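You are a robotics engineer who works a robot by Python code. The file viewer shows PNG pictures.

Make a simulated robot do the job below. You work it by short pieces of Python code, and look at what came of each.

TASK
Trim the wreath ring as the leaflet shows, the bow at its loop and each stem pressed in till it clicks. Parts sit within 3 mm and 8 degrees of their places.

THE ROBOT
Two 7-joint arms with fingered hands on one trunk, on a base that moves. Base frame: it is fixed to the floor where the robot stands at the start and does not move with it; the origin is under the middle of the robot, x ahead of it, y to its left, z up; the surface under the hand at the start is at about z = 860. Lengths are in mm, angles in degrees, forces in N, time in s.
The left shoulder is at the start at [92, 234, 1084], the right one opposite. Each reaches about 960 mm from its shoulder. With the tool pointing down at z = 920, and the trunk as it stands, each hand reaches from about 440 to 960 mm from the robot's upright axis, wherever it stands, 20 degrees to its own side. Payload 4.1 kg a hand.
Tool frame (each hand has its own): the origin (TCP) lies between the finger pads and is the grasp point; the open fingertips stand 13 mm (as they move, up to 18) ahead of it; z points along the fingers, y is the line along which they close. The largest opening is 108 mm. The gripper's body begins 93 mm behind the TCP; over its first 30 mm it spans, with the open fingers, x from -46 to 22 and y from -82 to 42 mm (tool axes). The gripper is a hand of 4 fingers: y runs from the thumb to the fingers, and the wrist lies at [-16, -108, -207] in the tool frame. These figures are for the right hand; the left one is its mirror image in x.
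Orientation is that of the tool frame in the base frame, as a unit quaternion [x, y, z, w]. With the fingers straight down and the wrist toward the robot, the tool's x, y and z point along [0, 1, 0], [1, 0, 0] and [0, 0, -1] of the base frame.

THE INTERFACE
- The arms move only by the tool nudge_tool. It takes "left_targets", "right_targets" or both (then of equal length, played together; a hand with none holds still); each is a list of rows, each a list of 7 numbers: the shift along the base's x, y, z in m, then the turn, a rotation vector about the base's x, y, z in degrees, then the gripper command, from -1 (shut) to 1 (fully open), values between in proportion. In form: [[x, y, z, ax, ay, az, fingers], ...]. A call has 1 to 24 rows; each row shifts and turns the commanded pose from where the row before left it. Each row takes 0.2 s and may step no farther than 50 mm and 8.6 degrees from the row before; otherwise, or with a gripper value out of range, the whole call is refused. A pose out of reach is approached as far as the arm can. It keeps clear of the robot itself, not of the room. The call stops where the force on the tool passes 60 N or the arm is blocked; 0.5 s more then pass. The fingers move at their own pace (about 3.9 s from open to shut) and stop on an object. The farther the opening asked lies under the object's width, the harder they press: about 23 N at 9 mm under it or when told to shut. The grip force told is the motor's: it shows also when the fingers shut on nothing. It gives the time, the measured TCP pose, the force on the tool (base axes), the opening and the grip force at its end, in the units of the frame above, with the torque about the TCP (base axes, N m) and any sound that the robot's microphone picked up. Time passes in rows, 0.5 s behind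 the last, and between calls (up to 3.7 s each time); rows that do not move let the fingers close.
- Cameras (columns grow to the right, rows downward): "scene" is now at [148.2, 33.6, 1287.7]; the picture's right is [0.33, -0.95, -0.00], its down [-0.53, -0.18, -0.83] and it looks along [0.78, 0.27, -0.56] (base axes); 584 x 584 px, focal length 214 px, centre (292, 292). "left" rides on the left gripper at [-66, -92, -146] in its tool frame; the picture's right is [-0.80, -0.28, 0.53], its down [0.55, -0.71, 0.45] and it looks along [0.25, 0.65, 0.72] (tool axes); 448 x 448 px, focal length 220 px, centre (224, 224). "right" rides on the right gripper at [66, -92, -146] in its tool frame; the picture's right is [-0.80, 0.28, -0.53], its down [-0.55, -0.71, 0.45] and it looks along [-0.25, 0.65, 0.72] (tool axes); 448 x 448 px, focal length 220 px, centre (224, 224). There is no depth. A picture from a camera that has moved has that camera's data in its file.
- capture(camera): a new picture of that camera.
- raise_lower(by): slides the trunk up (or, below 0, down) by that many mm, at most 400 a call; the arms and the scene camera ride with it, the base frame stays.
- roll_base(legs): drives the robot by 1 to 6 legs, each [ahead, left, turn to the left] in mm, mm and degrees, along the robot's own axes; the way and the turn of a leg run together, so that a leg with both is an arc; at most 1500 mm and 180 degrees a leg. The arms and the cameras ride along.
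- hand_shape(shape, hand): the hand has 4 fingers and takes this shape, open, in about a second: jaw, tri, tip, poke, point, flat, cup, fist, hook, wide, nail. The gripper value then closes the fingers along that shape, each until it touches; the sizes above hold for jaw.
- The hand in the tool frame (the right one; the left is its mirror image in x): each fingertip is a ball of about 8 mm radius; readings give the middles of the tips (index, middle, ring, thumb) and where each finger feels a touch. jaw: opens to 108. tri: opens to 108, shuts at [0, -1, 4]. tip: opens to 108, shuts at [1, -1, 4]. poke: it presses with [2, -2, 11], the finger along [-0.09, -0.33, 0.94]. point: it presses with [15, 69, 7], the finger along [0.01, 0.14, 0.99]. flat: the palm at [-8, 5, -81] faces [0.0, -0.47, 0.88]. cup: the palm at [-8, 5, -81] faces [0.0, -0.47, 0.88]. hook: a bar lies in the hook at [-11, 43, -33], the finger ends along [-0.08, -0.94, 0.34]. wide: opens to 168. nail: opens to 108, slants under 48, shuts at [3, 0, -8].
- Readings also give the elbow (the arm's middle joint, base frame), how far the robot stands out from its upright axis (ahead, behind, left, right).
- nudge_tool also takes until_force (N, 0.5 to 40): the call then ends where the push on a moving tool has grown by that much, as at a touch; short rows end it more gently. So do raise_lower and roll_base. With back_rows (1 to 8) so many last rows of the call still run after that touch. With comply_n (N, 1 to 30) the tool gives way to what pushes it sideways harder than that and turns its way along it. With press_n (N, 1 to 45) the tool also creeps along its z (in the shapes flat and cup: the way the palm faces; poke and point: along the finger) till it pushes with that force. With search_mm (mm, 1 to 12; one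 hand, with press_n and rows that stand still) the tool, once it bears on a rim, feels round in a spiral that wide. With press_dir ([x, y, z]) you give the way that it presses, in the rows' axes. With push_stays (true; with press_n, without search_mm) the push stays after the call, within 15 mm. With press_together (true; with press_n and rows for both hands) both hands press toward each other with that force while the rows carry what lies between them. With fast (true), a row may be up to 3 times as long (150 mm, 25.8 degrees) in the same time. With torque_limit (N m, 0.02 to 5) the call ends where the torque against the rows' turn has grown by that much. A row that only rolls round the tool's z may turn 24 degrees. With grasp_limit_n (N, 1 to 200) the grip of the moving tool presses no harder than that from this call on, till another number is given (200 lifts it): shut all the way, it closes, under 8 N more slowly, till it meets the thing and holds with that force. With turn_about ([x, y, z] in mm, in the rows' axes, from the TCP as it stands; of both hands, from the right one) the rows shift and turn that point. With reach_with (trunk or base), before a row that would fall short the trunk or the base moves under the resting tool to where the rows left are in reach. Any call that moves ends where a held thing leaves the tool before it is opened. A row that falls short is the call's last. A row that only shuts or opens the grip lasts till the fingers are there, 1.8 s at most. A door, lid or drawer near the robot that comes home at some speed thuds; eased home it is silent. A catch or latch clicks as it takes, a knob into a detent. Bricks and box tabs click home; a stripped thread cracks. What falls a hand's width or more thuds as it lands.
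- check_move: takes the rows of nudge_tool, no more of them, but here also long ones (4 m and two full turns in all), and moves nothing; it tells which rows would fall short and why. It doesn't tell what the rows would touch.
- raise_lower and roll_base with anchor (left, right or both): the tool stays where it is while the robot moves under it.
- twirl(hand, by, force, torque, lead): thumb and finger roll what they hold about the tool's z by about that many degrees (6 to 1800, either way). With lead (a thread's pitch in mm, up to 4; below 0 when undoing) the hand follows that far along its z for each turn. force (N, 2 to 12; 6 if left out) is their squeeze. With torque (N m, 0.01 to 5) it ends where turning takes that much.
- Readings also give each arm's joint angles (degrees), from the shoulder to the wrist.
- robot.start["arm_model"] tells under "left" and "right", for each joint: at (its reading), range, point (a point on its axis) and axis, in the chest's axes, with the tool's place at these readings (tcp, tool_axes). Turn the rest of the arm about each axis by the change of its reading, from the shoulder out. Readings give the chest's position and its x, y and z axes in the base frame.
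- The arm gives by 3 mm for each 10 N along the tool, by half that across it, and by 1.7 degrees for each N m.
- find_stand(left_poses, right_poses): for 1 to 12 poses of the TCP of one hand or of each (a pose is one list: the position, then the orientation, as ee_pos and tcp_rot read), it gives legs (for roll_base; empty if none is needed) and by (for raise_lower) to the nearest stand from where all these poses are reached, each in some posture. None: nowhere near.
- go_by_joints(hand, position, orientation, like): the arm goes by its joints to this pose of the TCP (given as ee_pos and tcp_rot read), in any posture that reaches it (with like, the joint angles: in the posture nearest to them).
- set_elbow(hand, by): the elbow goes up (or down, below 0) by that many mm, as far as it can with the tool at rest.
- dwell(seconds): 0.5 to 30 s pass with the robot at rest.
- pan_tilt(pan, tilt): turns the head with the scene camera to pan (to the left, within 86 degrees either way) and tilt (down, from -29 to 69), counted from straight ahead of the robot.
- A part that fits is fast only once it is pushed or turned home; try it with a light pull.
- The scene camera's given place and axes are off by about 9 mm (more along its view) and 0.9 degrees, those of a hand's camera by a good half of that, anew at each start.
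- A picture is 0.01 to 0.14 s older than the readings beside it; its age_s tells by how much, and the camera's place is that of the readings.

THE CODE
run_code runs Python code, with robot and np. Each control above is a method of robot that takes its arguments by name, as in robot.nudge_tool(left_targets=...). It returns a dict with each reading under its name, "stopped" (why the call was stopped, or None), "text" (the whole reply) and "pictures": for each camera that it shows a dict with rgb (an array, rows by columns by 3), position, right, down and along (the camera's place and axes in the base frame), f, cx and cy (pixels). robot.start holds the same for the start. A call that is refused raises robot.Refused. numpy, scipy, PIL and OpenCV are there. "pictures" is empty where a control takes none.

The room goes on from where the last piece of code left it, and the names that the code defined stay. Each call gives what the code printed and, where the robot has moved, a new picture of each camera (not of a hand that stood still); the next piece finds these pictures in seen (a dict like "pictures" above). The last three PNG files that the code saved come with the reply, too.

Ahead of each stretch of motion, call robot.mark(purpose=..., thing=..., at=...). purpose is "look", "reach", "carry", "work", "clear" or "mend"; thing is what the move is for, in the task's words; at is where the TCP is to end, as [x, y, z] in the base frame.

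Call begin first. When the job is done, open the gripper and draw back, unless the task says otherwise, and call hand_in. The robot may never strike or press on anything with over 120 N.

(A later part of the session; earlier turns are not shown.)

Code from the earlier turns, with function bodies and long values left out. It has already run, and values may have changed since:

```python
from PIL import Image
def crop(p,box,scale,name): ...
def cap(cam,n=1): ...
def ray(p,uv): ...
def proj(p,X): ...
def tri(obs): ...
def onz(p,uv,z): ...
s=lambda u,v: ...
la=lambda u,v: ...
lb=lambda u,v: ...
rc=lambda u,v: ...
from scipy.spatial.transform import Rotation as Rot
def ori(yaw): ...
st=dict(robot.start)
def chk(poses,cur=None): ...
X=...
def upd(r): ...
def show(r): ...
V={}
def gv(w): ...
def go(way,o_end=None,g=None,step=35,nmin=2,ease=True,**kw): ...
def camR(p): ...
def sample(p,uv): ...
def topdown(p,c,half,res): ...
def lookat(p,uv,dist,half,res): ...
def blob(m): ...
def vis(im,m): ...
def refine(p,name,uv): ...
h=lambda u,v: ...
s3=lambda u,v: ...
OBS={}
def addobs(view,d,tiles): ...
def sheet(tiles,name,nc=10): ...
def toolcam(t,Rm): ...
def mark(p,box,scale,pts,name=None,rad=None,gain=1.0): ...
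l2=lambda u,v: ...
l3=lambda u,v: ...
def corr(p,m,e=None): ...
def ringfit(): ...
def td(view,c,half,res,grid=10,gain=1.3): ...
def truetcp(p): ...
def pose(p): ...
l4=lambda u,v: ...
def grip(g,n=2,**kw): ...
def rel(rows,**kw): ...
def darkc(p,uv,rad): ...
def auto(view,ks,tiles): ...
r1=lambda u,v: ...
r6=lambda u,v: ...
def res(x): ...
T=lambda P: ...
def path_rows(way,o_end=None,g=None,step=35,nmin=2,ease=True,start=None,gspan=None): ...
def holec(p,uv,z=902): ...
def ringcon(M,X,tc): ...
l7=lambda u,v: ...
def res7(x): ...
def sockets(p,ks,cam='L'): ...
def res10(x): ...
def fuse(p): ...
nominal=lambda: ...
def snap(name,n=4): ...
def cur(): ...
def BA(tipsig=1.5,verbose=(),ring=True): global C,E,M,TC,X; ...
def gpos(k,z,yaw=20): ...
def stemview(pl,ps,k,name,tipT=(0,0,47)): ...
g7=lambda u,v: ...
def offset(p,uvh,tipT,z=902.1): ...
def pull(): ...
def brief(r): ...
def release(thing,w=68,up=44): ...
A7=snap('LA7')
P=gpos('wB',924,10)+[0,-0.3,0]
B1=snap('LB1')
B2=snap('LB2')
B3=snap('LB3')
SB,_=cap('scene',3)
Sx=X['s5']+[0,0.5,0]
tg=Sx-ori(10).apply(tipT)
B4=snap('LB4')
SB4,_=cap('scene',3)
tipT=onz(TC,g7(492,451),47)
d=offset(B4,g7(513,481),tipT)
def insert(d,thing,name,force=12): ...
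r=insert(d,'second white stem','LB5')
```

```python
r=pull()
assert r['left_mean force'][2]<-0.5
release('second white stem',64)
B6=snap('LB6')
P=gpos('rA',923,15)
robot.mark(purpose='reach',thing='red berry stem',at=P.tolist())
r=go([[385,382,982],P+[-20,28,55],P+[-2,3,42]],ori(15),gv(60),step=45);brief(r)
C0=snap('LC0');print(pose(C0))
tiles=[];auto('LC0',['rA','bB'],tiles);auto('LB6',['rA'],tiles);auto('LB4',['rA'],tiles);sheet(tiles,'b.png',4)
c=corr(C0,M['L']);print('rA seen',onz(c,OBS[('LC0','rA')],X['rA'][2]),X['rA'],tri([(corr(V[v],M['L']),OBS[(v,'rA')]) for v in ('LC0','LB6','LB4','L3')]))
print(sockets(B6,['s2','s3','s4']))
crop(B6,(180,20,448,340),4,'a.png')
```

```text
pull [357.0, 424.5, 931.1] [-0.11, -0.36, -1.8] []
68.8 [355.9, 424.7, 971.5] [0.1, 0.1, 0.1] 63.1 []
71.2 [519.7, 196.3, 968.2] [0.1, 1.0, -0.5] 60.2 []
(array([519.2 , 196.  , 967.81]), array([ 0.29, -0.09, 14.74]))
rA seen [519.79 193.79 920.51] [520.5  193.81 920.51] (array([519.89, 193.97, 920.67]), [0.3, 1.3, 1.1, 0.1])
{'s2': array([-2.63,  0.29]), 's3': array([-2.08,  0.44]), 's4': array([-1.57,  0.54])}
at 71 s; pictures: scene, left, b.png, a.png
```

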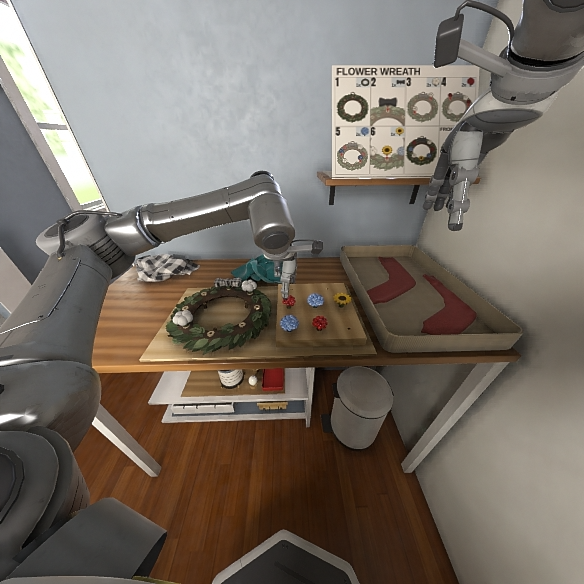

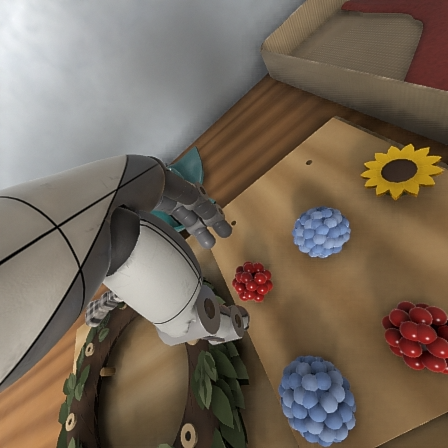

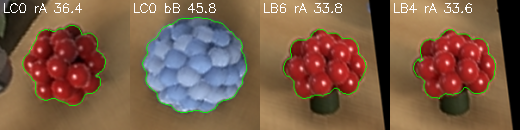

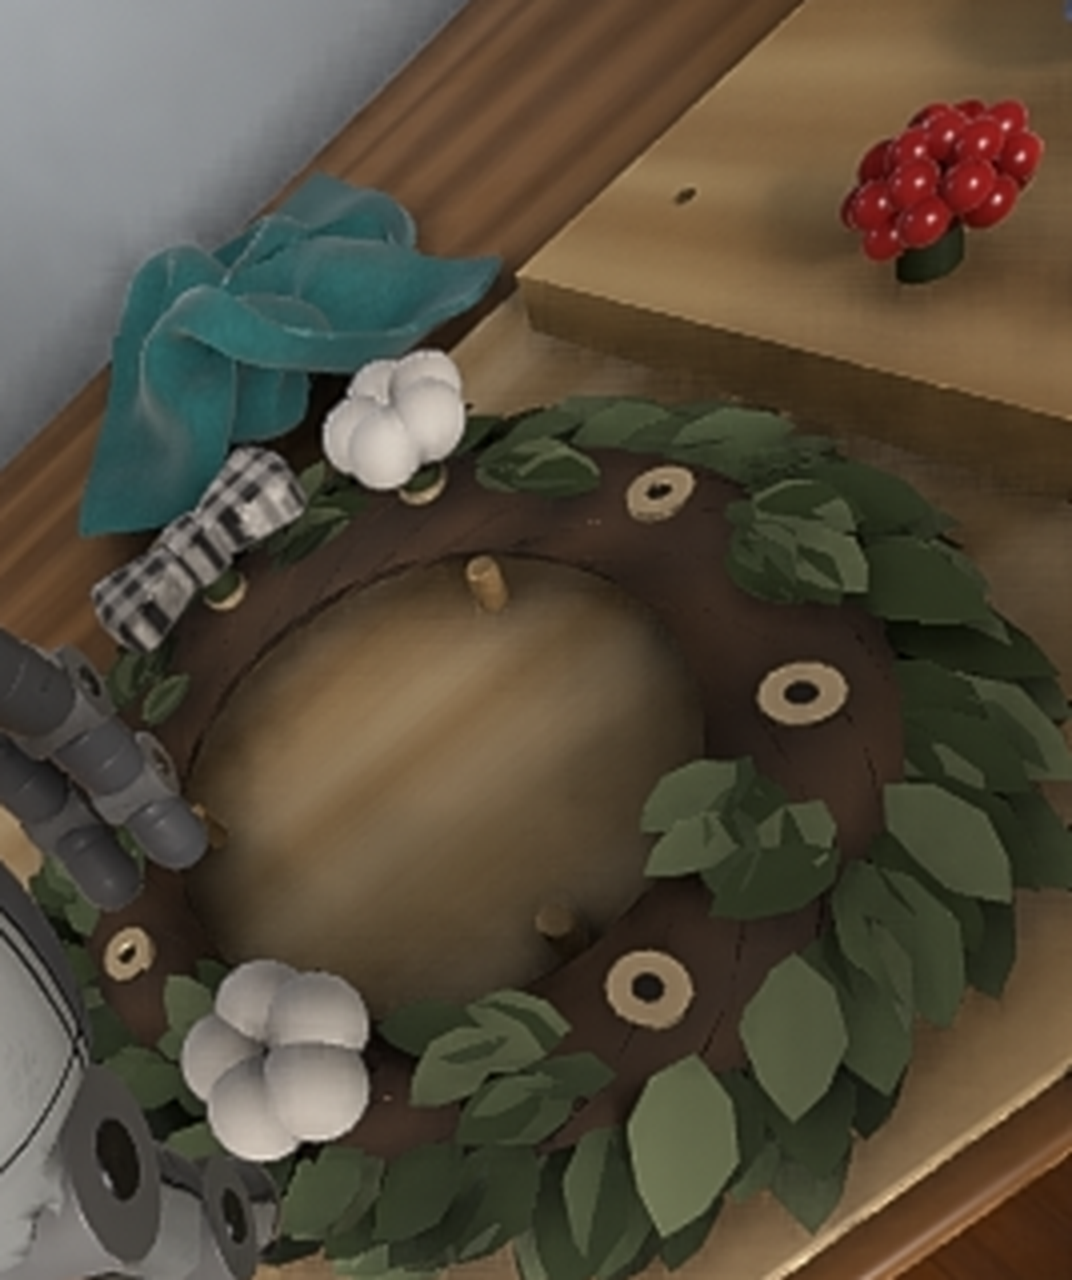

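```python
def pick(P,yaw,k,thing,dest,name,lift,wr,lim=16):
    r=go([P+[0,0,25],P],ori(yaw),step=16);brief(r)
    a=snap(name+'1');print(pose(a),P)
    assert np.linalg.norm(r['left_force'])<4
    r=grip(-1,2,grasp_limit_n=lim);brief(r)
    b=snap(name+'2');print(pose(b))
    Image.fromarray(np.hstack([mark(p,(180,220,290,330),7,[proj(corr(p,M['L']),X[k])],gain=1.2) for p in (a,b)])).save('a.png')
    assert wr[0]<r['left_grip_width']<wr[1]
    robot.mark(purpose='carry',thing=thing,at=[float(X[dest][0]),float(X[dest][1]),928])
    r=rel([[0,0,d] for d in lift]);brief(r)
    c=snap(name+'3');Sp,_=cap('scene',3);print(pose(c))
    stemview(c,Sp,[*X[k][:2],896.3],'b.png',(0,0,pose(b)[0][2]-877.3))
P=gpos('rA',922,15)+[-0.7,0,0]
pick(P,15,'rA','red berry stem','s2','LC',(5,9,12,14,12),(26,40))
```

```text
72.5 [519.9, 194.1, 918.8] [-0.1, -0.9, 0.0] 60.2 []
(array([519.62, 193.88, 919.9 ]), array([-0.24, -0.04, 14.81])) [519.98 193.14 922.  ]
74.8 [519.8, 193.0, 920.1] [1.6, -0.1, 0.0] 35.4 ['left_touch: [[-5.6, 19.2, 3.9], [7.2, 18.6, 3.9], -, [1.0, -19.5, 1.8]]']
(array([520.39, 193.19, 919.44]), array([-0.23, -0.07, 14.83]))
76.5 [518.7, 194.1, 972.7] [0.4, 0.9, 0.0] 33.8 ['left_touch: [[-7.0, 19.3, 5.5], [7.3, 19.0, 4.0], -, [1.9, -18.8, 2.3]]']
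(array([518.4 , 194.1 , 971.89]), array([-0.2 ,  0.04, 14.9 ]))
at 76 s; pictures: scene, left, a.png, b.png
```

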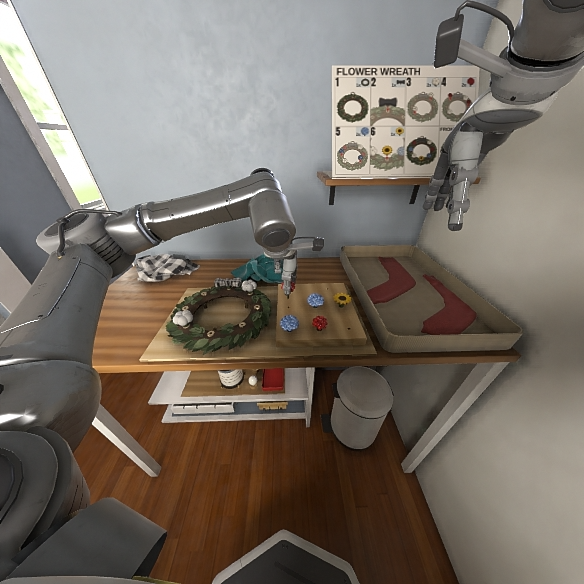

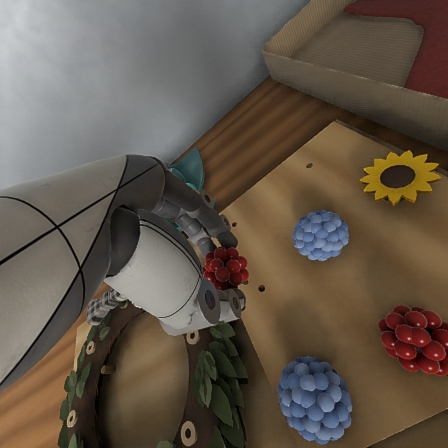

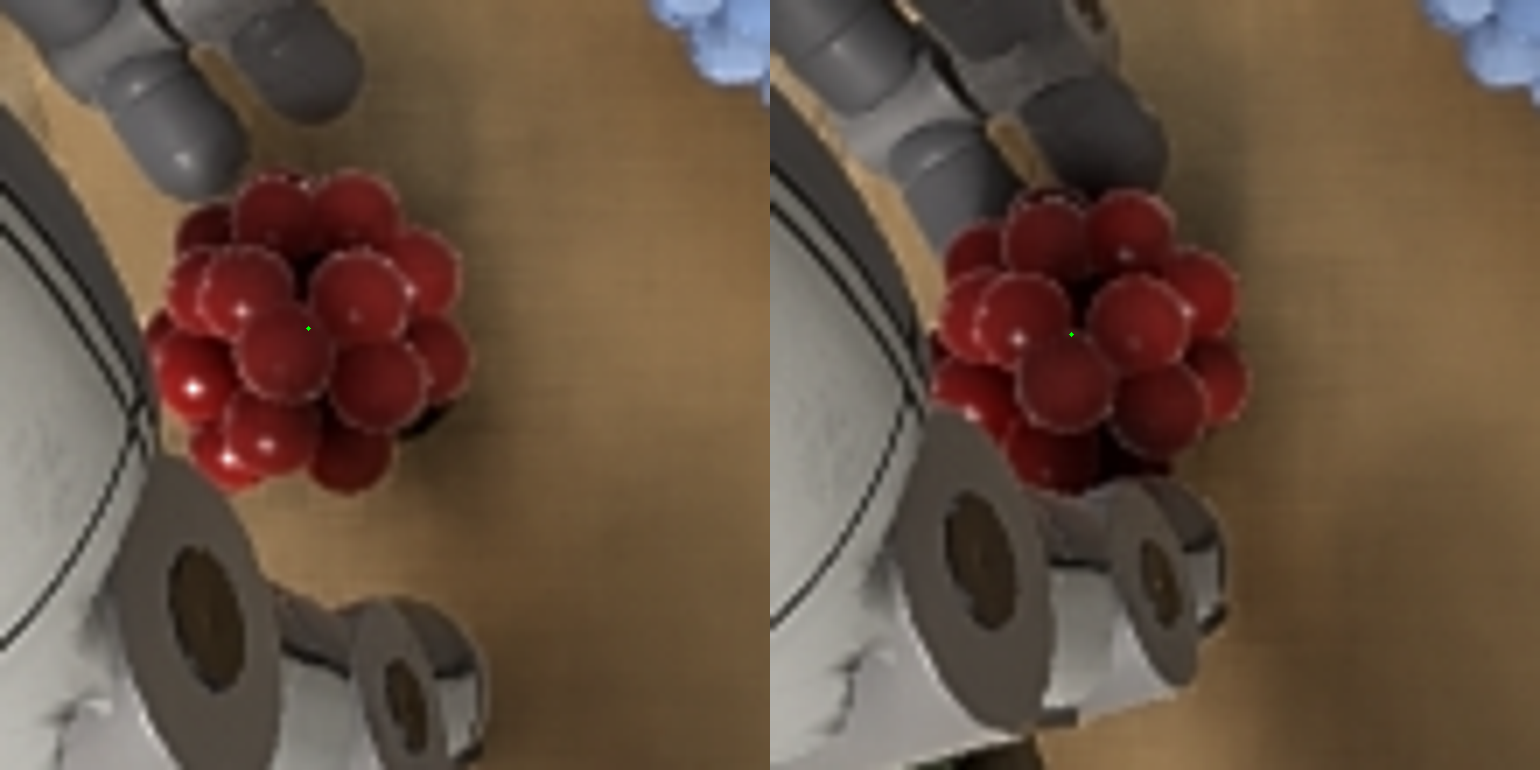

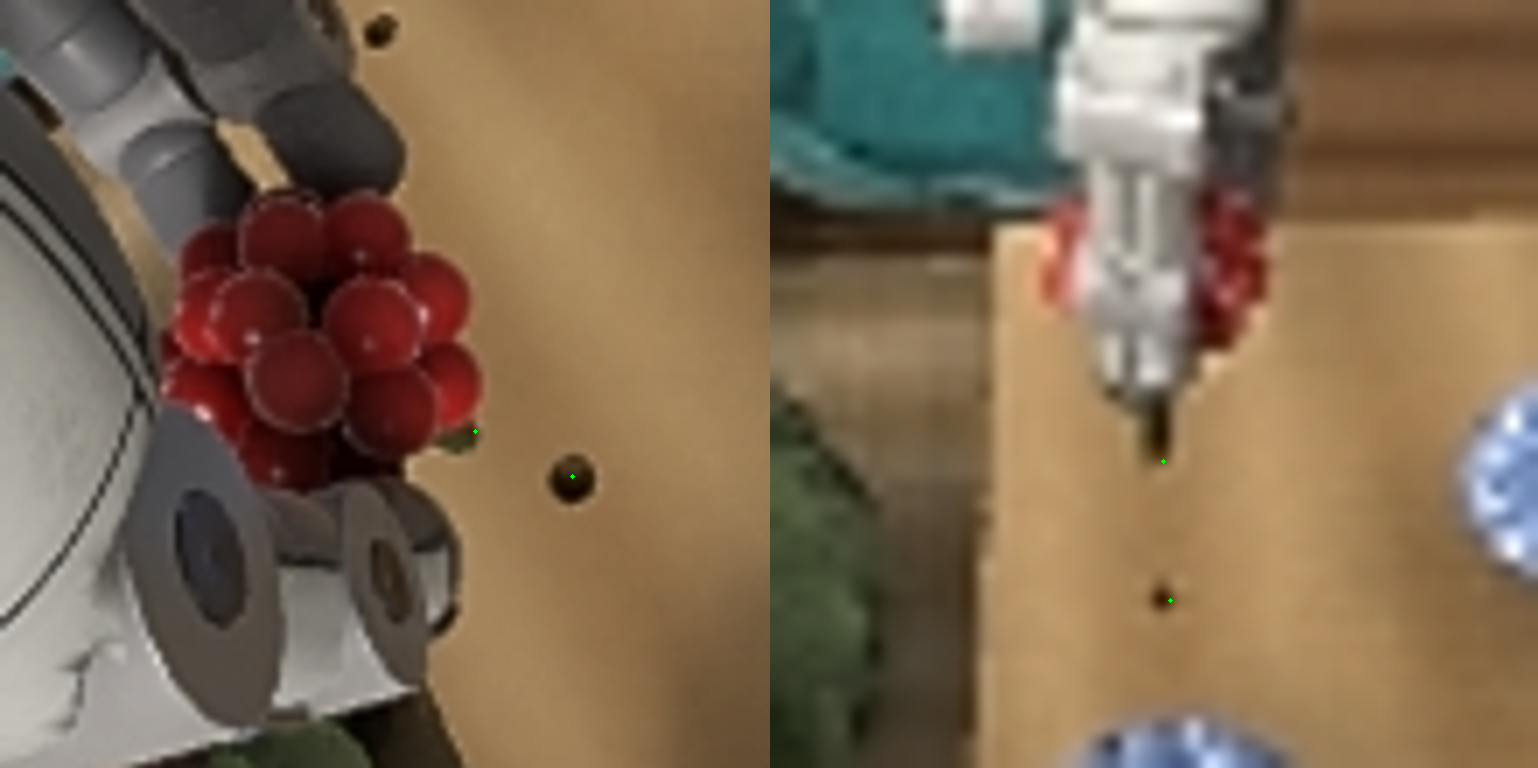

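```python
def upright(tipT,headT,yaw,frac=0.85):
    a=ori(yaw).apply(tipT-headT);a/=np.linalg.norm(a);rv=np.cross(a,[0,0,-1.]);print('tilt',np.degrees(rv))
    return Rot.from_rotvec(rv*frac)*ori(yaw)
tipT=onz(TC,g7(461,431),42);headT=onz(TC,g7(319,351),-0.8);print(tipT,headT)
o=upright(tipT,headT,15)
print(sockets(V['LC3'],['s3','s6','s7']))
Sx=X['s2']+[-2.2,0,0];tg=Sx+[0,0,10]-o.apply(tipT)
r=go([[500,240,973],tg+[2,-6,12],tg],o,step=30);brief(r)
C4=snap('LC4');Sp,_=cap('scene',3);print(pose(C4),tg)
stemview(C4,Sp,Sx,'a.png',tipT)
```

```text
[ 1.76  0.97 42.  ] [-0.79 -2.74 -0.8 ]
tilt [-4.56  3.89  0.  ]
{'s3': array([-2.94, -0.55]), 's6': array([-2.03, -0.76]), 's7': array([-1.81, -0.89])}
78.0 [488.8, 283.4, 954.7] [-0.6, -0.7, 0.9] 33.3 ['left_touch: [[-6.4, 19.0, 5.3], [6.8, 19.1, 4.0], -, [1.3, -18.9, 2.0]]']
(array([487.86, 283.21, 955.34]), array([-2.93,  4.07, 15.17])) [487.27 283.64 954.04]
at 78 s; pictures: scene, left, a.png
```

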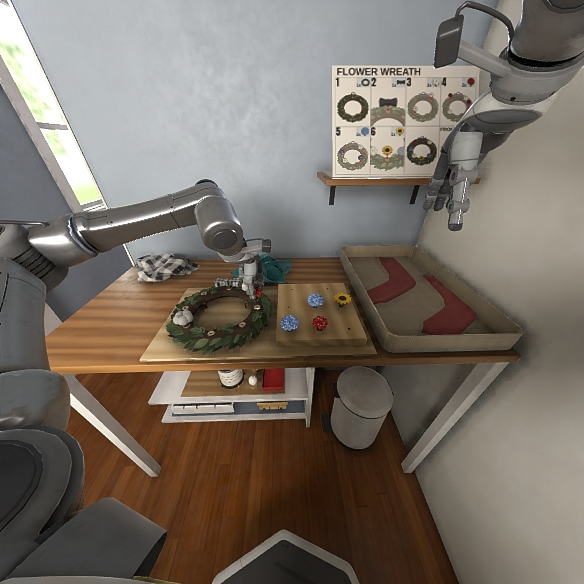

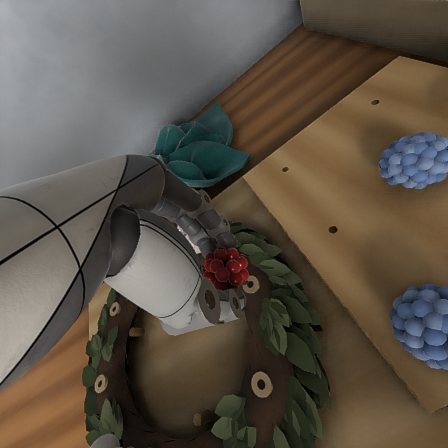

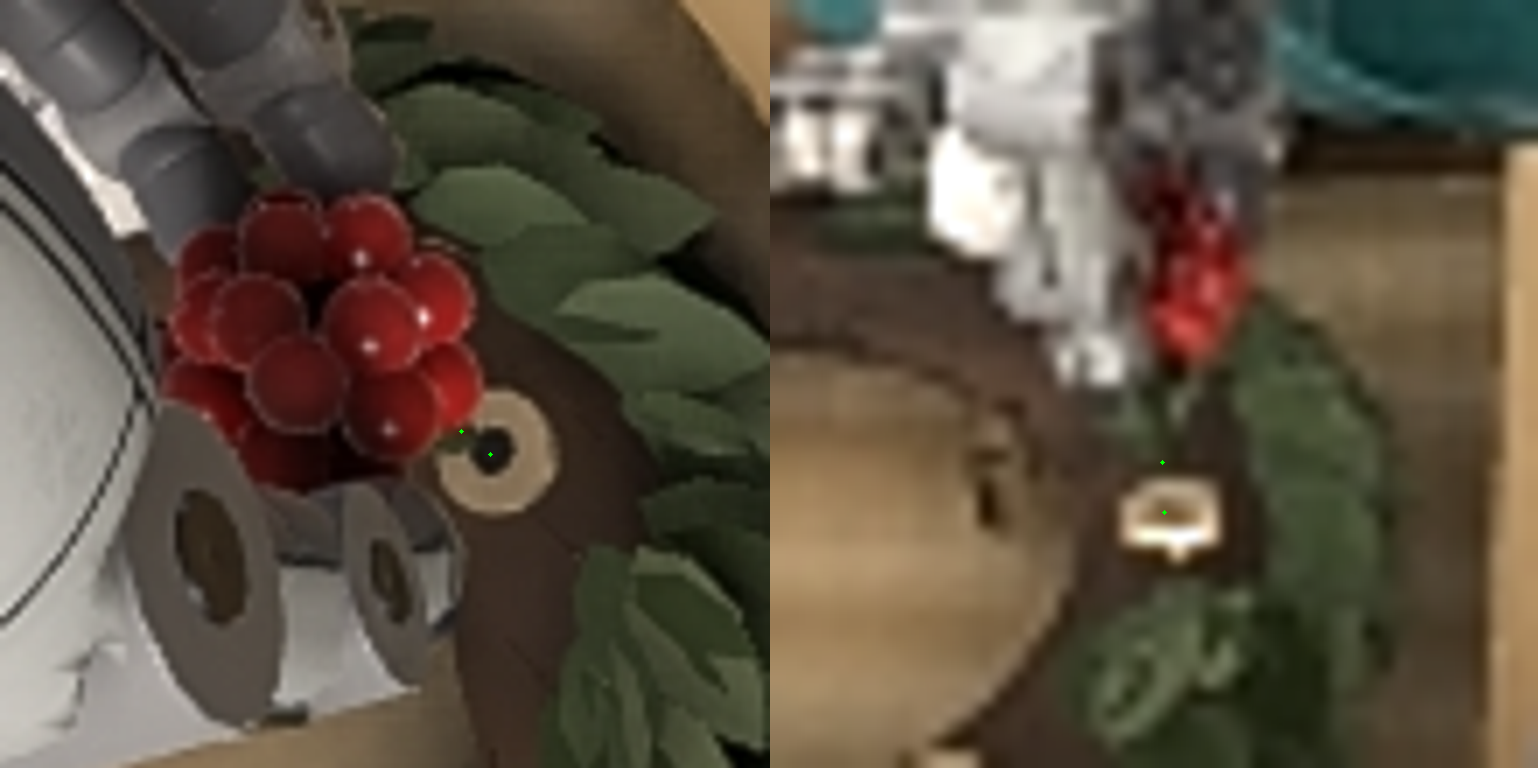

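```python
tipT=onz(TC,g7(460,431),42.3)
d=offset(C4,g7(492,452),tipT);print(d)
r=insert(d,'red berry stem','LC5')
```

```text
[ -0.6   -0.21 -10.91]
78.9 [487.6, 283.0, 944.9] [-0.3, 0.1, -0.2] 33.8 ['left_touch: [[-5.6, 18.7, 4.1], [6.9, 19.4, 3.6], -, [0.5, -19.2, 2.8]]']
81.7 [489.8, 282.5, 924.1] [-0.4, -0.8, 3.1] 34.1 ['left_touch: [[-5.7, 19.0, 3.7], [8.4, 18.1, 4.0], -, [0.3, -19.6, 1.5]]', 'the left tool went since the first touch: [1.1, -0.8, -1.0]', 'heard: snap', 'stopped in row 3 (left hand): it sank and bears again, or is held from two sides; the commanded pose is now the measured one']
(array([487.12, 283.03, 944.94]), array([-2.92,  4.07, 15.19])) (array([489.25, 282.44, 924.33]), array([-2.97,  3.34, 15.2 ]))
at 82 s; pictures: scene, left, a.png
```

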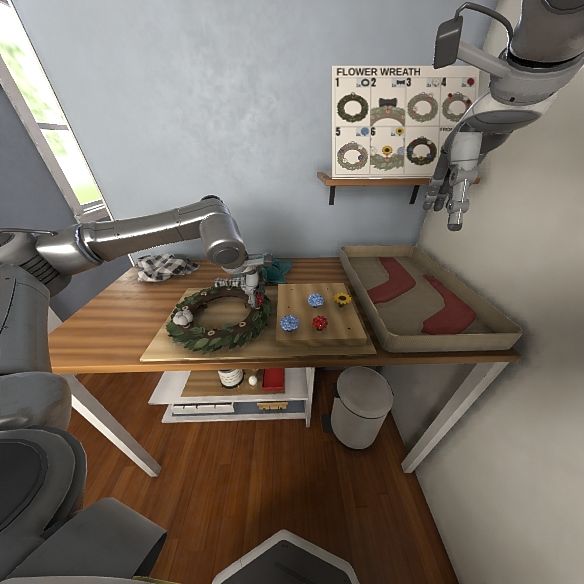

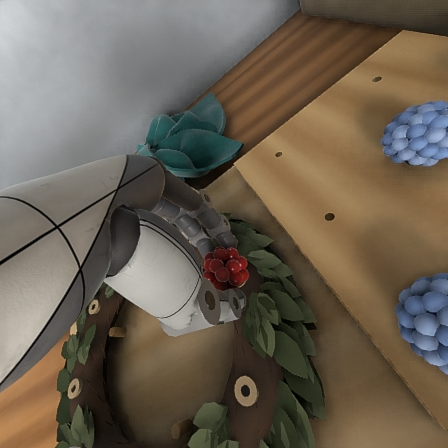

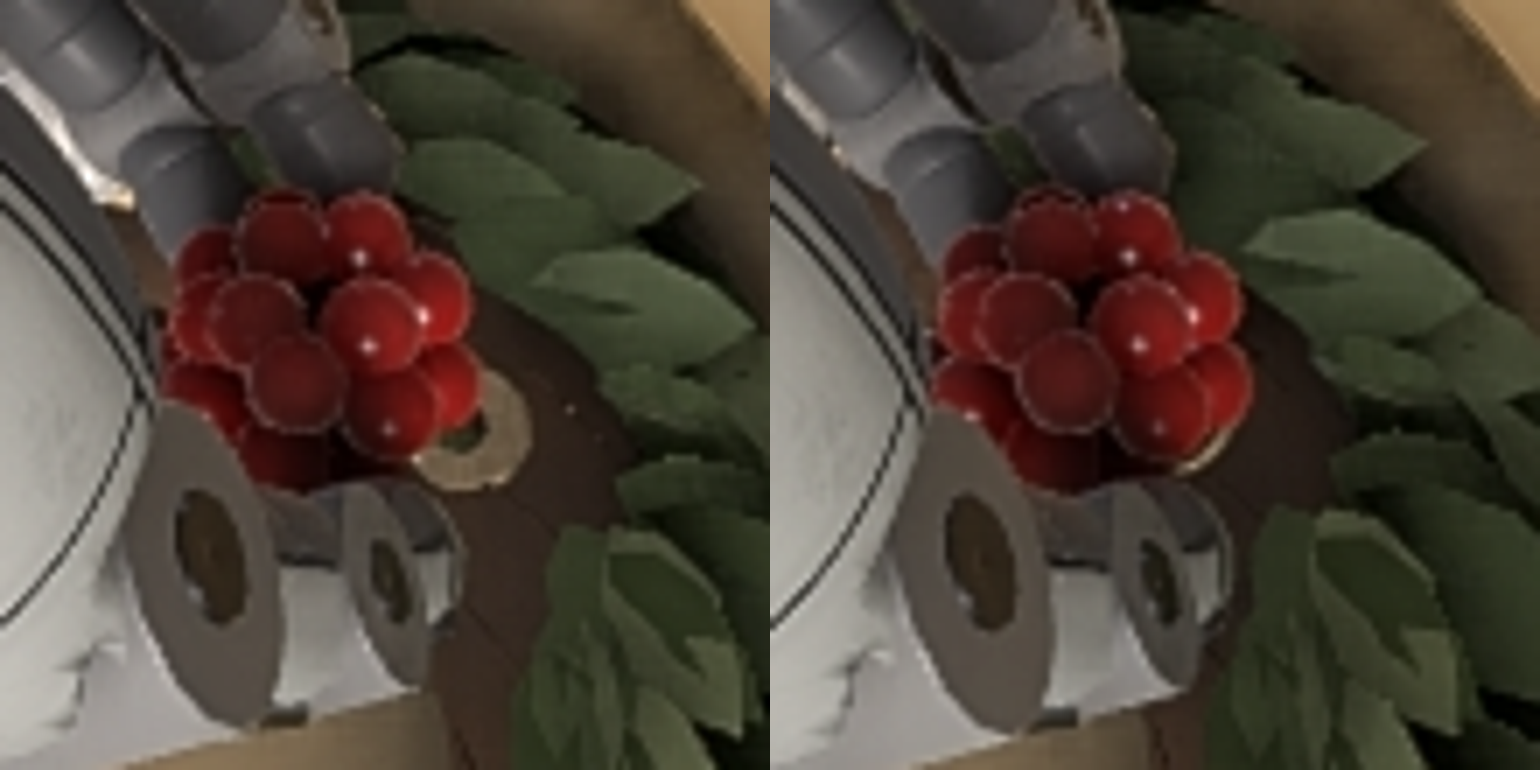

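```python
def nextone(prev,k,thing,z,yaw,w_rel,w,name):
    r=pull()
    assert r['left_mean force'][2]<-0.6
    release(prev,w_rel)
    a=snap(name+'r');t=truetcp(a)[0]
    P=gpos(k,z,yaw)
    robot.mark(purpose='reach',thing=thing,at=P.tolist())
    u=(P-t)*[1,1,0];u/=np.linalg.norm(u)
    w1=t+u*35;w1[2]=978;w2=P-u*35;w2[2]=978;w3=P-u*3;w3[2]=966
    r=go([w1,w2,w3],ori(yaw),gv(w),step=45);brief(r)
    b=snap(name+'0');print(pose(b))
    tiles=[];auto(name+'0',[k],tiles);sheet(tiles,'b.png',1)
    c=corr(b,M['L']);print('seen',onz(c,OBS[(name+'0',k)],X[k][2]),X[k])
    crop(a,(0,0,448,448),2,'a.png')
nextone('red berry stem','rB','second red berry stem',921,15,58,58,'LD')
```

```text
pull [489.1, 281.7, 926.7] [-0.07, -0.16, -1.6] []
85.7 [487.0, 283.4, 968.7] [0.1, 0.2, 0.4] 57.2 []
87.9 [461.6, 87.3, 965.0] [0.1, 0.4, 0.0] 57.2 []
(array([461.09,  87.54, 964.7 ]), array([-0.38, -0.01, 15.27]))
seen [458.33  86.63 919.77] [459.85  87.77 919.77]
at 88 s; pictures: scene, left, b.png, a.png
```

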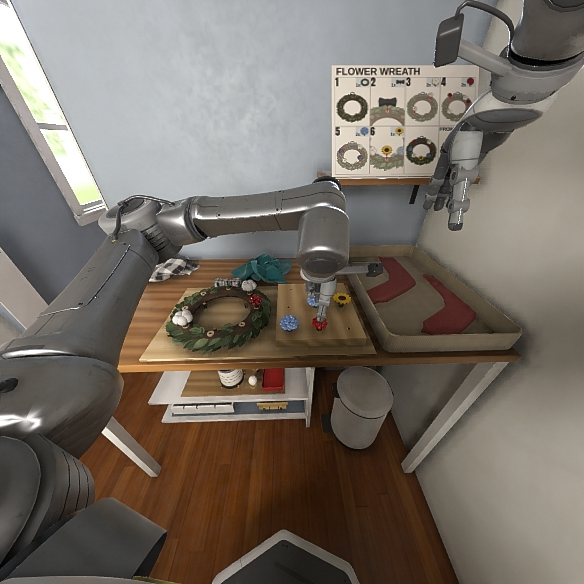

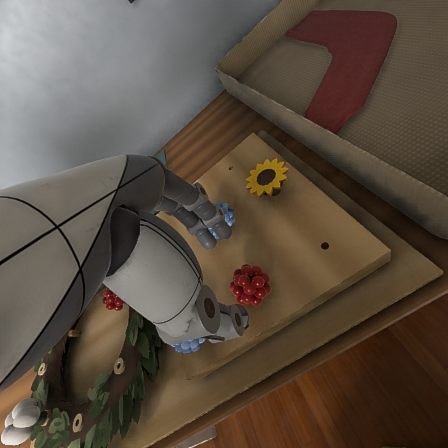

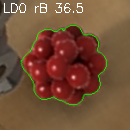

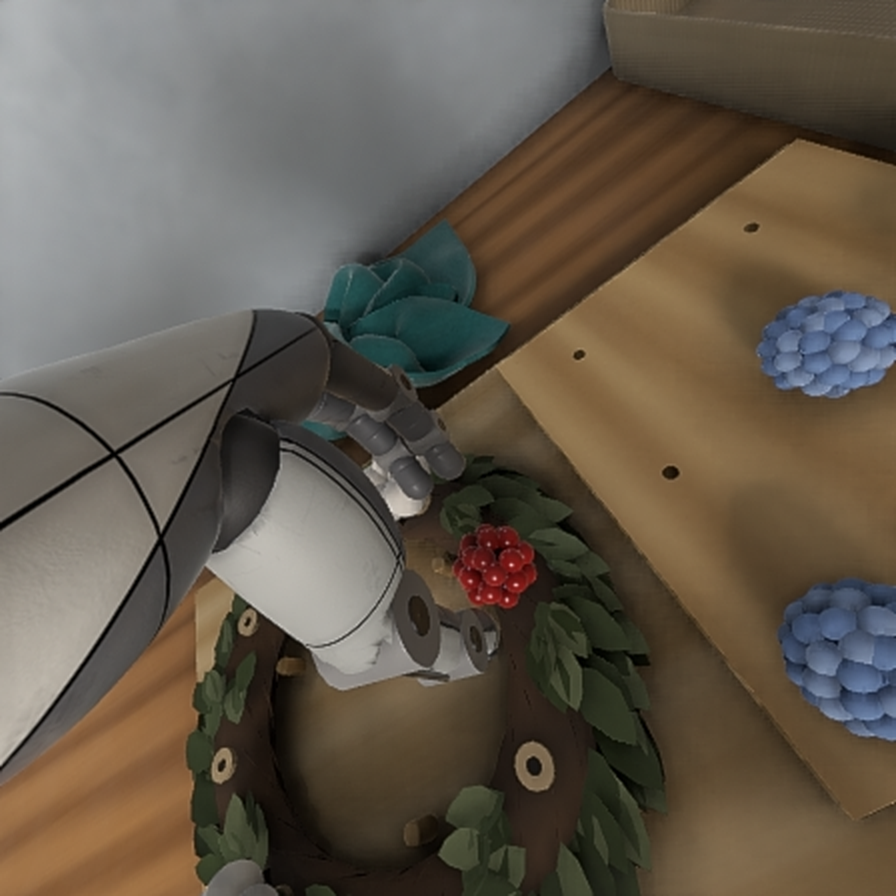

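```python
P=np.array([458.6,86.9,920.8])-ori(15).apply([-0.3,-1.8,0])
pick(P,15,'rB','second red berry stem','s7','LD',(5,9,14,17,17,13),(26,40))
```

```text
89.1 [461.4, 89.5, 922.1] [-0.1, 0.2, -0.5] 57.2 []
(array([460.44,  89.72, 921.12]), array([ 0.2 , -0.04, 14.74])) [460.26  87.66 920.8 ]
91.2 [461.4, 89.6, 922.5] [1.2, 0.3, 0.4] 30.5 ['left_touch: [[-9.0, 16.9, 4.9], [8.5, 16.4, 4.0], -, [1.2, -19.7, 2.8]]']
(array([460.45,  89.79, 921.52]), array([ 0.19,  0.01, 14.74]))
92.9 [460.1, 90.4, 998.0] [0.3, -0.2, -0.1] 30.2 ['left_touch: [[-8.8, 16.2, 5.4], [7.9, 15.9, 4.1], -, [0.8, -19.9, 3.1]]']
(array([459.65,  90.  , 998.14]), array([ 0.29, -0.03, 14.81]))
at 93 s; pictures: scene, left, a.png, b.png
```

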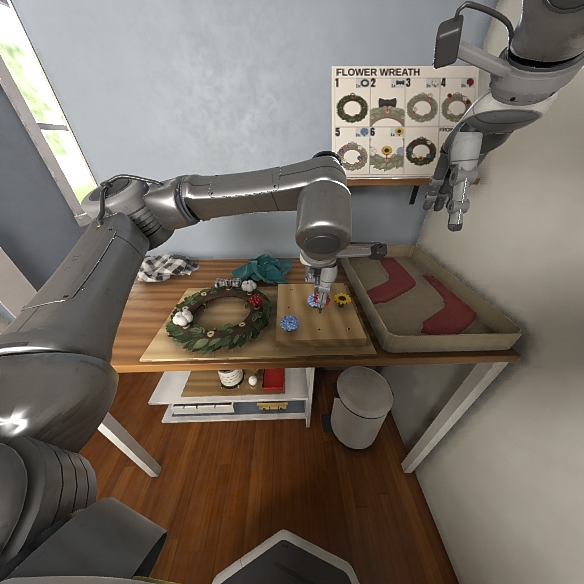

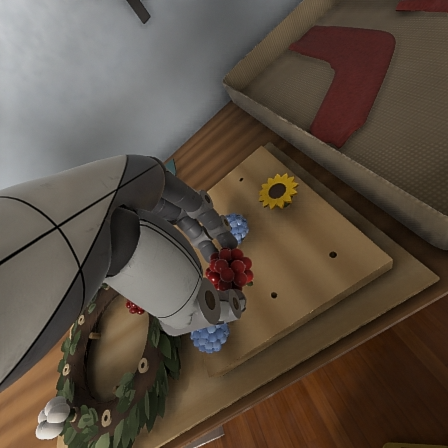

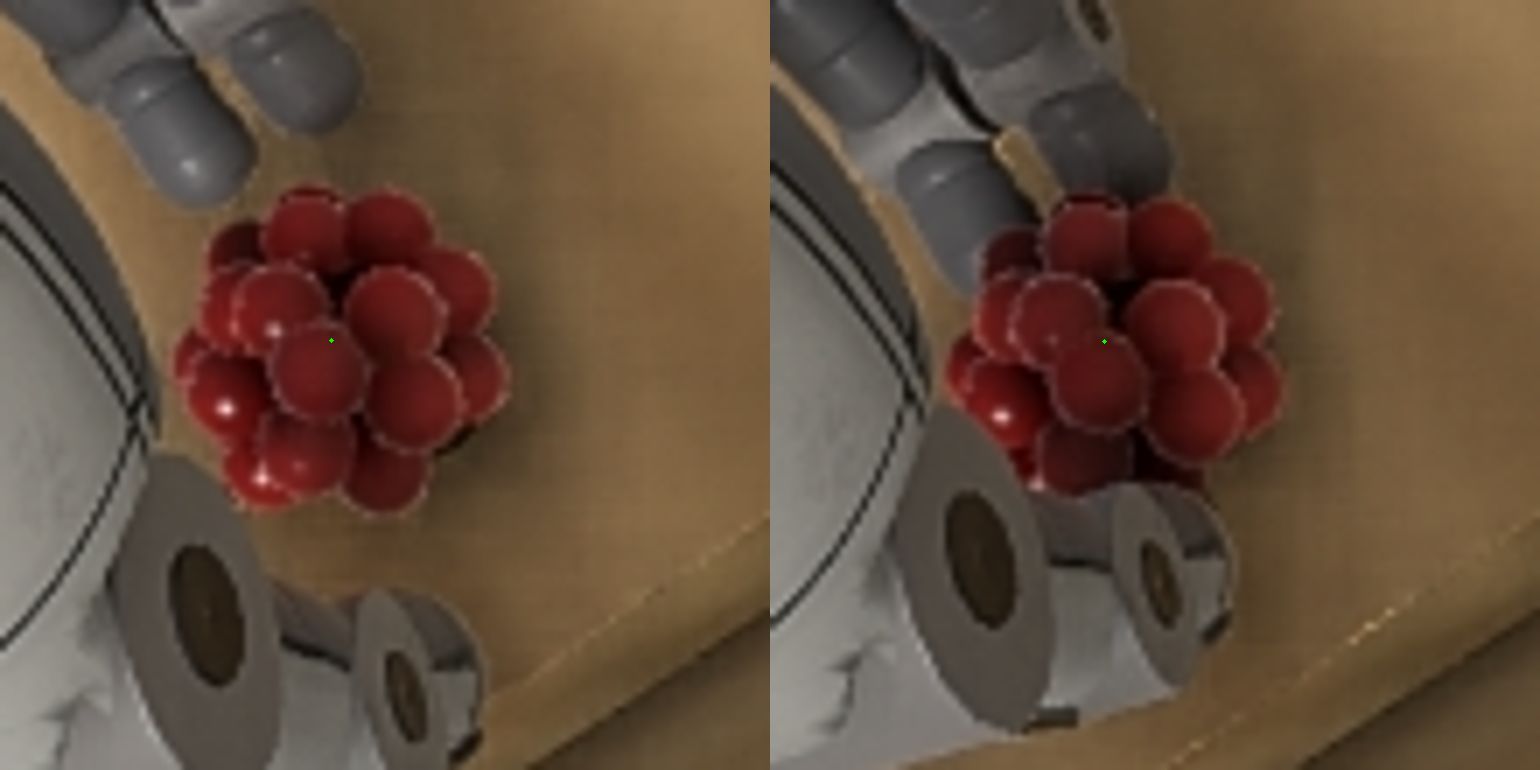

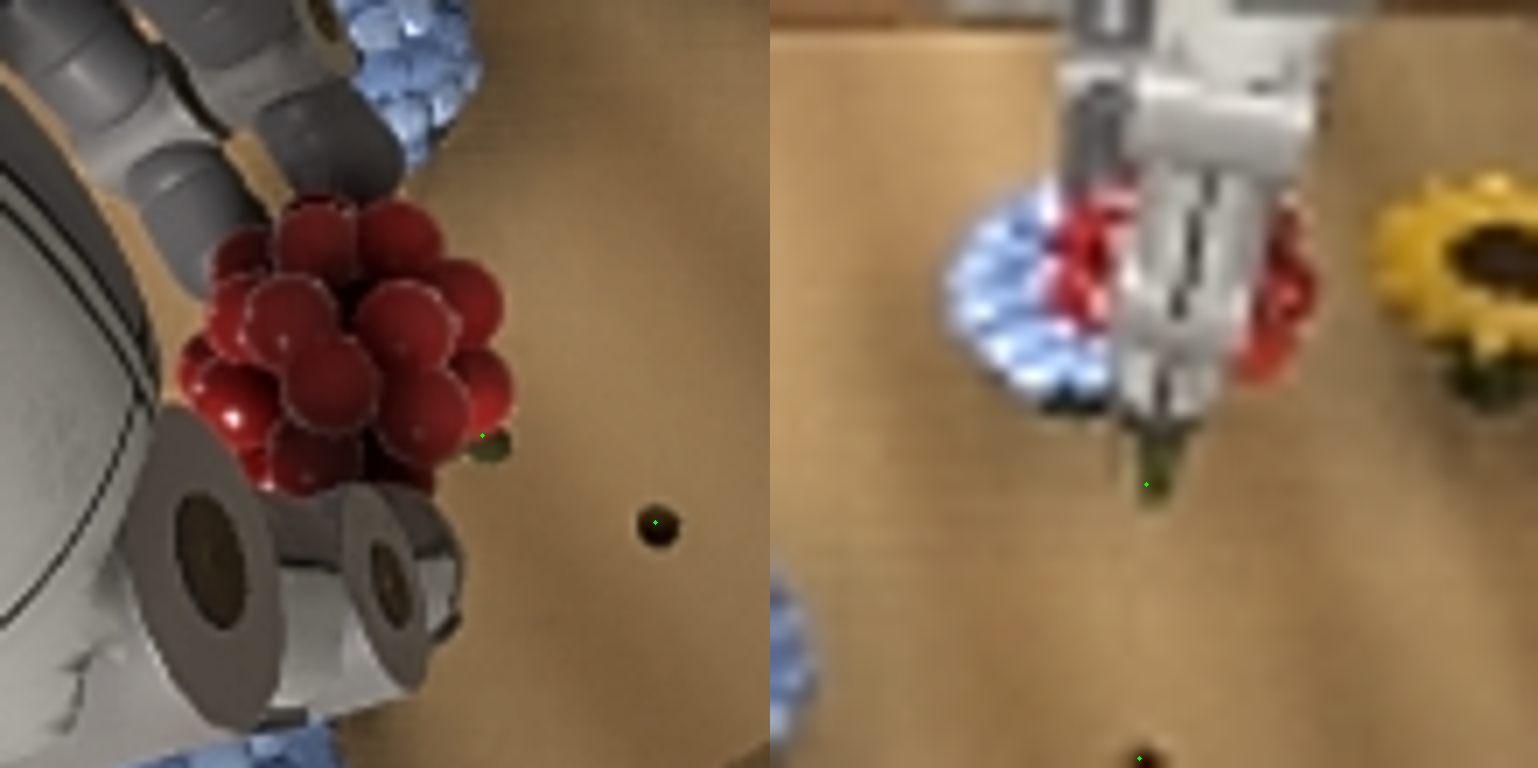

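```python
def carry(Sx,o,tipT,name,zc,hov=11):
    t,_=cur();tg=Sx+[0,0,hov]-o.apply(tipT)
    u=(tg-t)*[1,1,0];L=np.linalg.norm(u);u/=L
    w1=tg-u*min(70,L*.6);w1[2]=zc;w2=tg-u*18;w2[2]=tg[2]+0.6*(zc-tg[2]);w3=tg-u*2+[0,0,9]
    r=go([w1,w2,w3,tg],o,step=45 if L>200 else 32);brief(r)
    p=snap(name+'4');Sp,_=cap('scene',3);print(pose(p),tg)
    stemview(p,Sp,Sx,'a.png',tipT);return p
tipT=onz(TC,g7(494,442),44.3);headT=onz(TC,g7(347,357),1.7);print(tipT,headT)
o=upright(tipT,headT,17,0.7)
print(sockets(V['LDr'],['s3','s6','s7']))
D4=carry(X['s7']+[-0.5,-0.8,0],o,tipT,'LD',990)
```

```text
[-1.29 -1.69 44.3 ] [-2.78 -3.81  1.7 ]
tilt [-2.75  2.14  0.  ]
{'s3': array([-2.16, -0.12]), 's6': array([-1.02, -0.2 ]), 's7': array([-0.78, -0.96])}
96.6 [495.2, 479.2, 956.4] [0.5, 0.3, -0.7] 31.3 ['left_touch: [[-8.3, 17.2, 4.1], [7.6, 15.9, 4.2], -, [0.8, -20.6, 3.3]]']
(array([494.94, 478.69, 955.81]), array([-1.2 ,  2.11, 17.18])) [494.87 478.82 957.23]
at 97 s; pictures: scene, left, a.png
```

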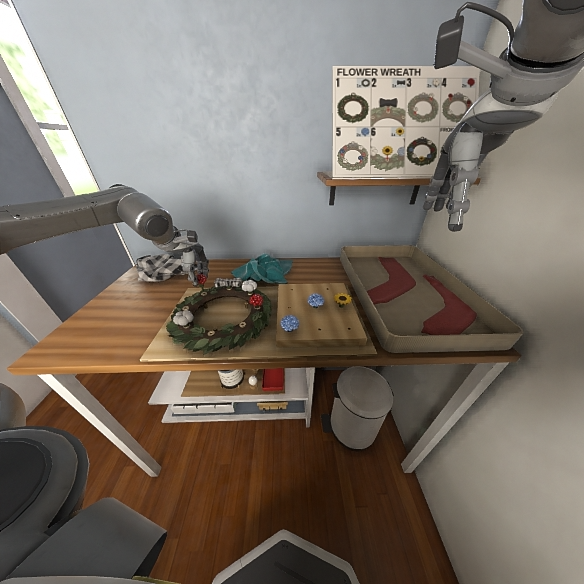

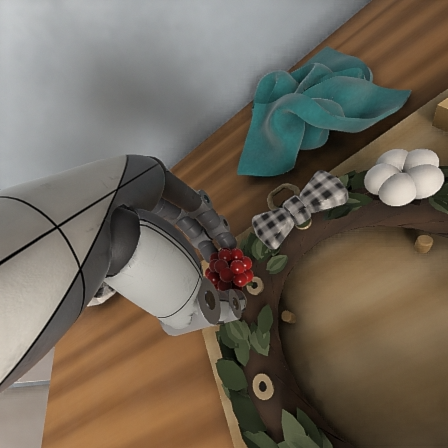

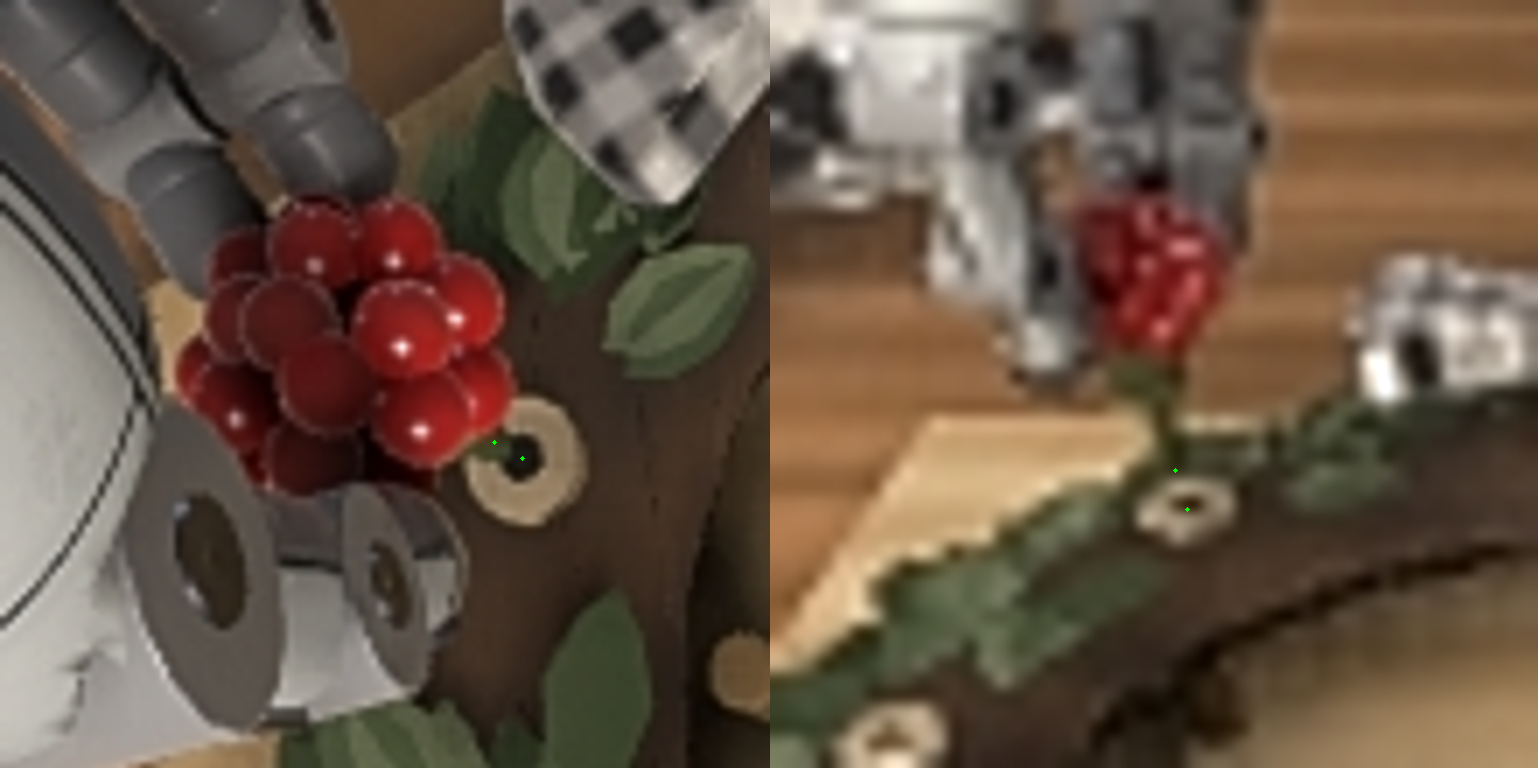

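```python
tipT=onz(TC,g7(492,443),44.3)
d=offset(D4,g7(521,459),tipT);print(d)
r=insert(d,'second red berry stem','LD5')
```

```text
[-0.05 -0.14 -9.53]
97.5 [495.9, 477.4, 949.5] [0.6, 0.1, 0.3] 30.9 ['left_touch: [[-8.3, 17.3, 3.4], [7.3, 16.2, 4.4], -, [0.9, -20.4, 3.3]]']
100.4 [495.6, 479.4, 928.2] [0.4, -0.9, 2.3] 31.7 ['left_touch: [[-8.0, 16.6, 3.7], [6.1, 15.3, 4.6], -, [0.8, -21.1, 2.6]]', 'the left tool went since the first touch: [0.2, 1.1, -1.0]', 'heard: snap', 'stopped in row 3 (left hand): it sank and bears again, or is held from two sides; the commanded pose is now the measured one']
(array([495.34, 477.07, 948.95]), array([-1.2 ,  2.07, 17.15])) (array([495.69, 478.64, 927.7 ]), array([-1.37,  1.81, 17.21]))
at 100 s; pictures: scene, left, a.png
```

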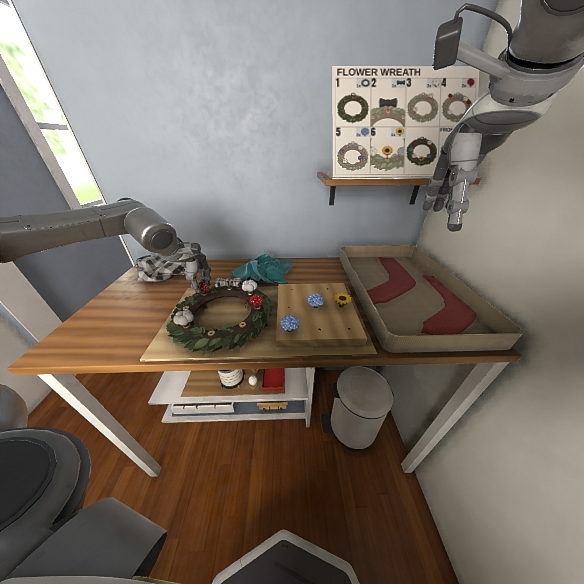

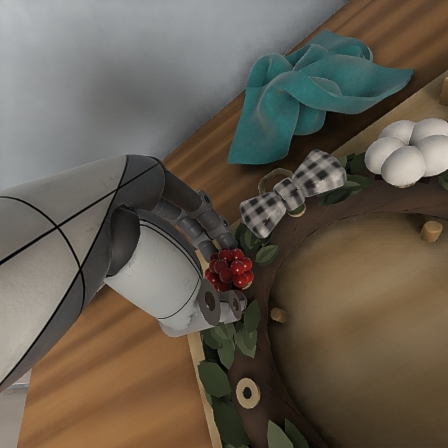

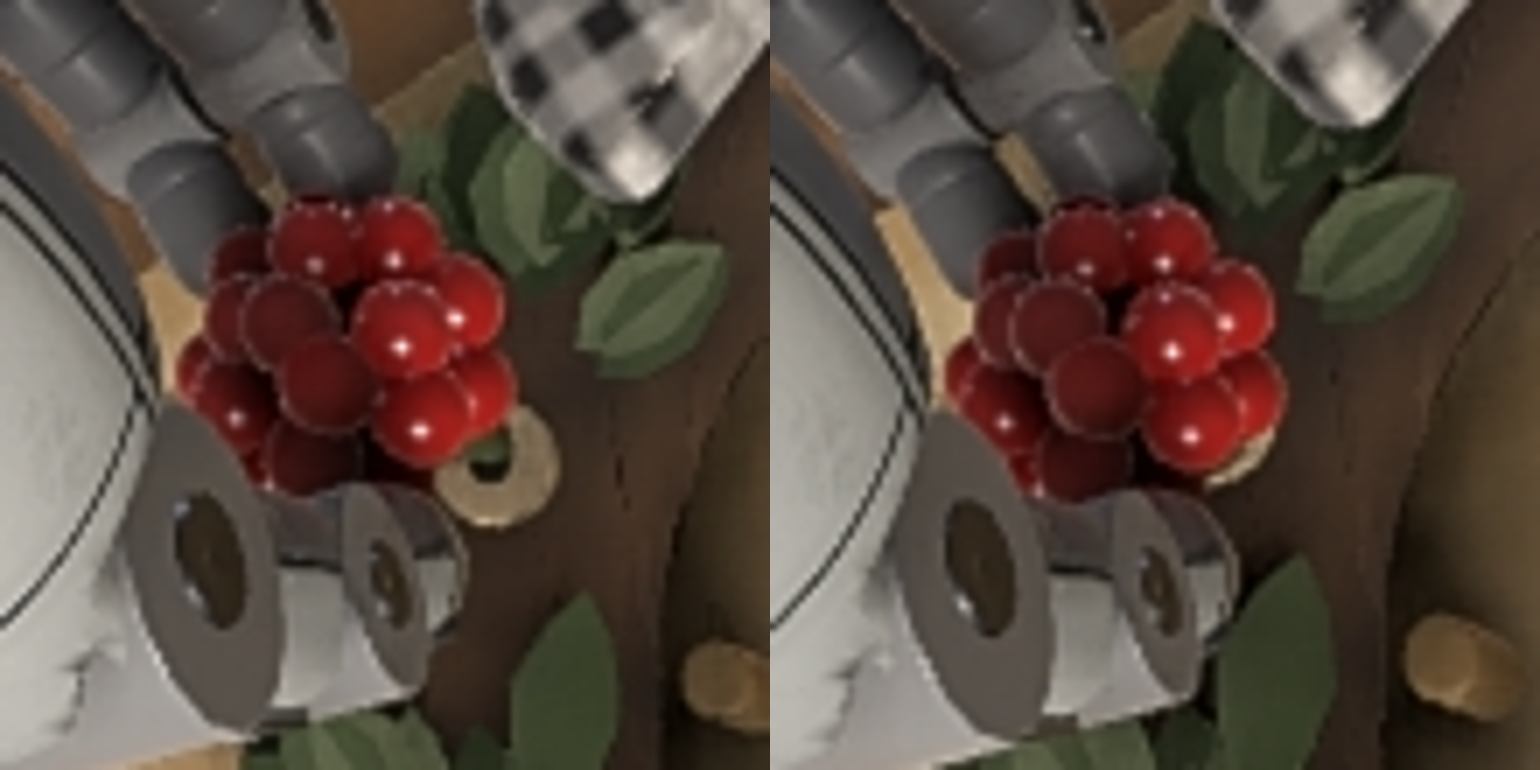

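```python
nextone('second red berry stem','bA','blue stem',922.5,15,58,70,'LE')
```

```text
pull [496.3, 479.2, 929.4] [-0.13, -0.44, -2.2] []
104.4 [496.5, 478.6, 971.1] [0.1, 0.3, 0.4] 57.1 []
107.5 [434.5, 161.5, 966.2] [-0.8, -0.5, -0.8] 68.7 []
(array([434.45, 162.07, 965.69]), array([ 0.24,  0.11, 15.02]))
seen [432.15 159.67 920.46] [432.29 160.31 920.46]
at 107 s; pictures: scene, left, b.png, a.png
```

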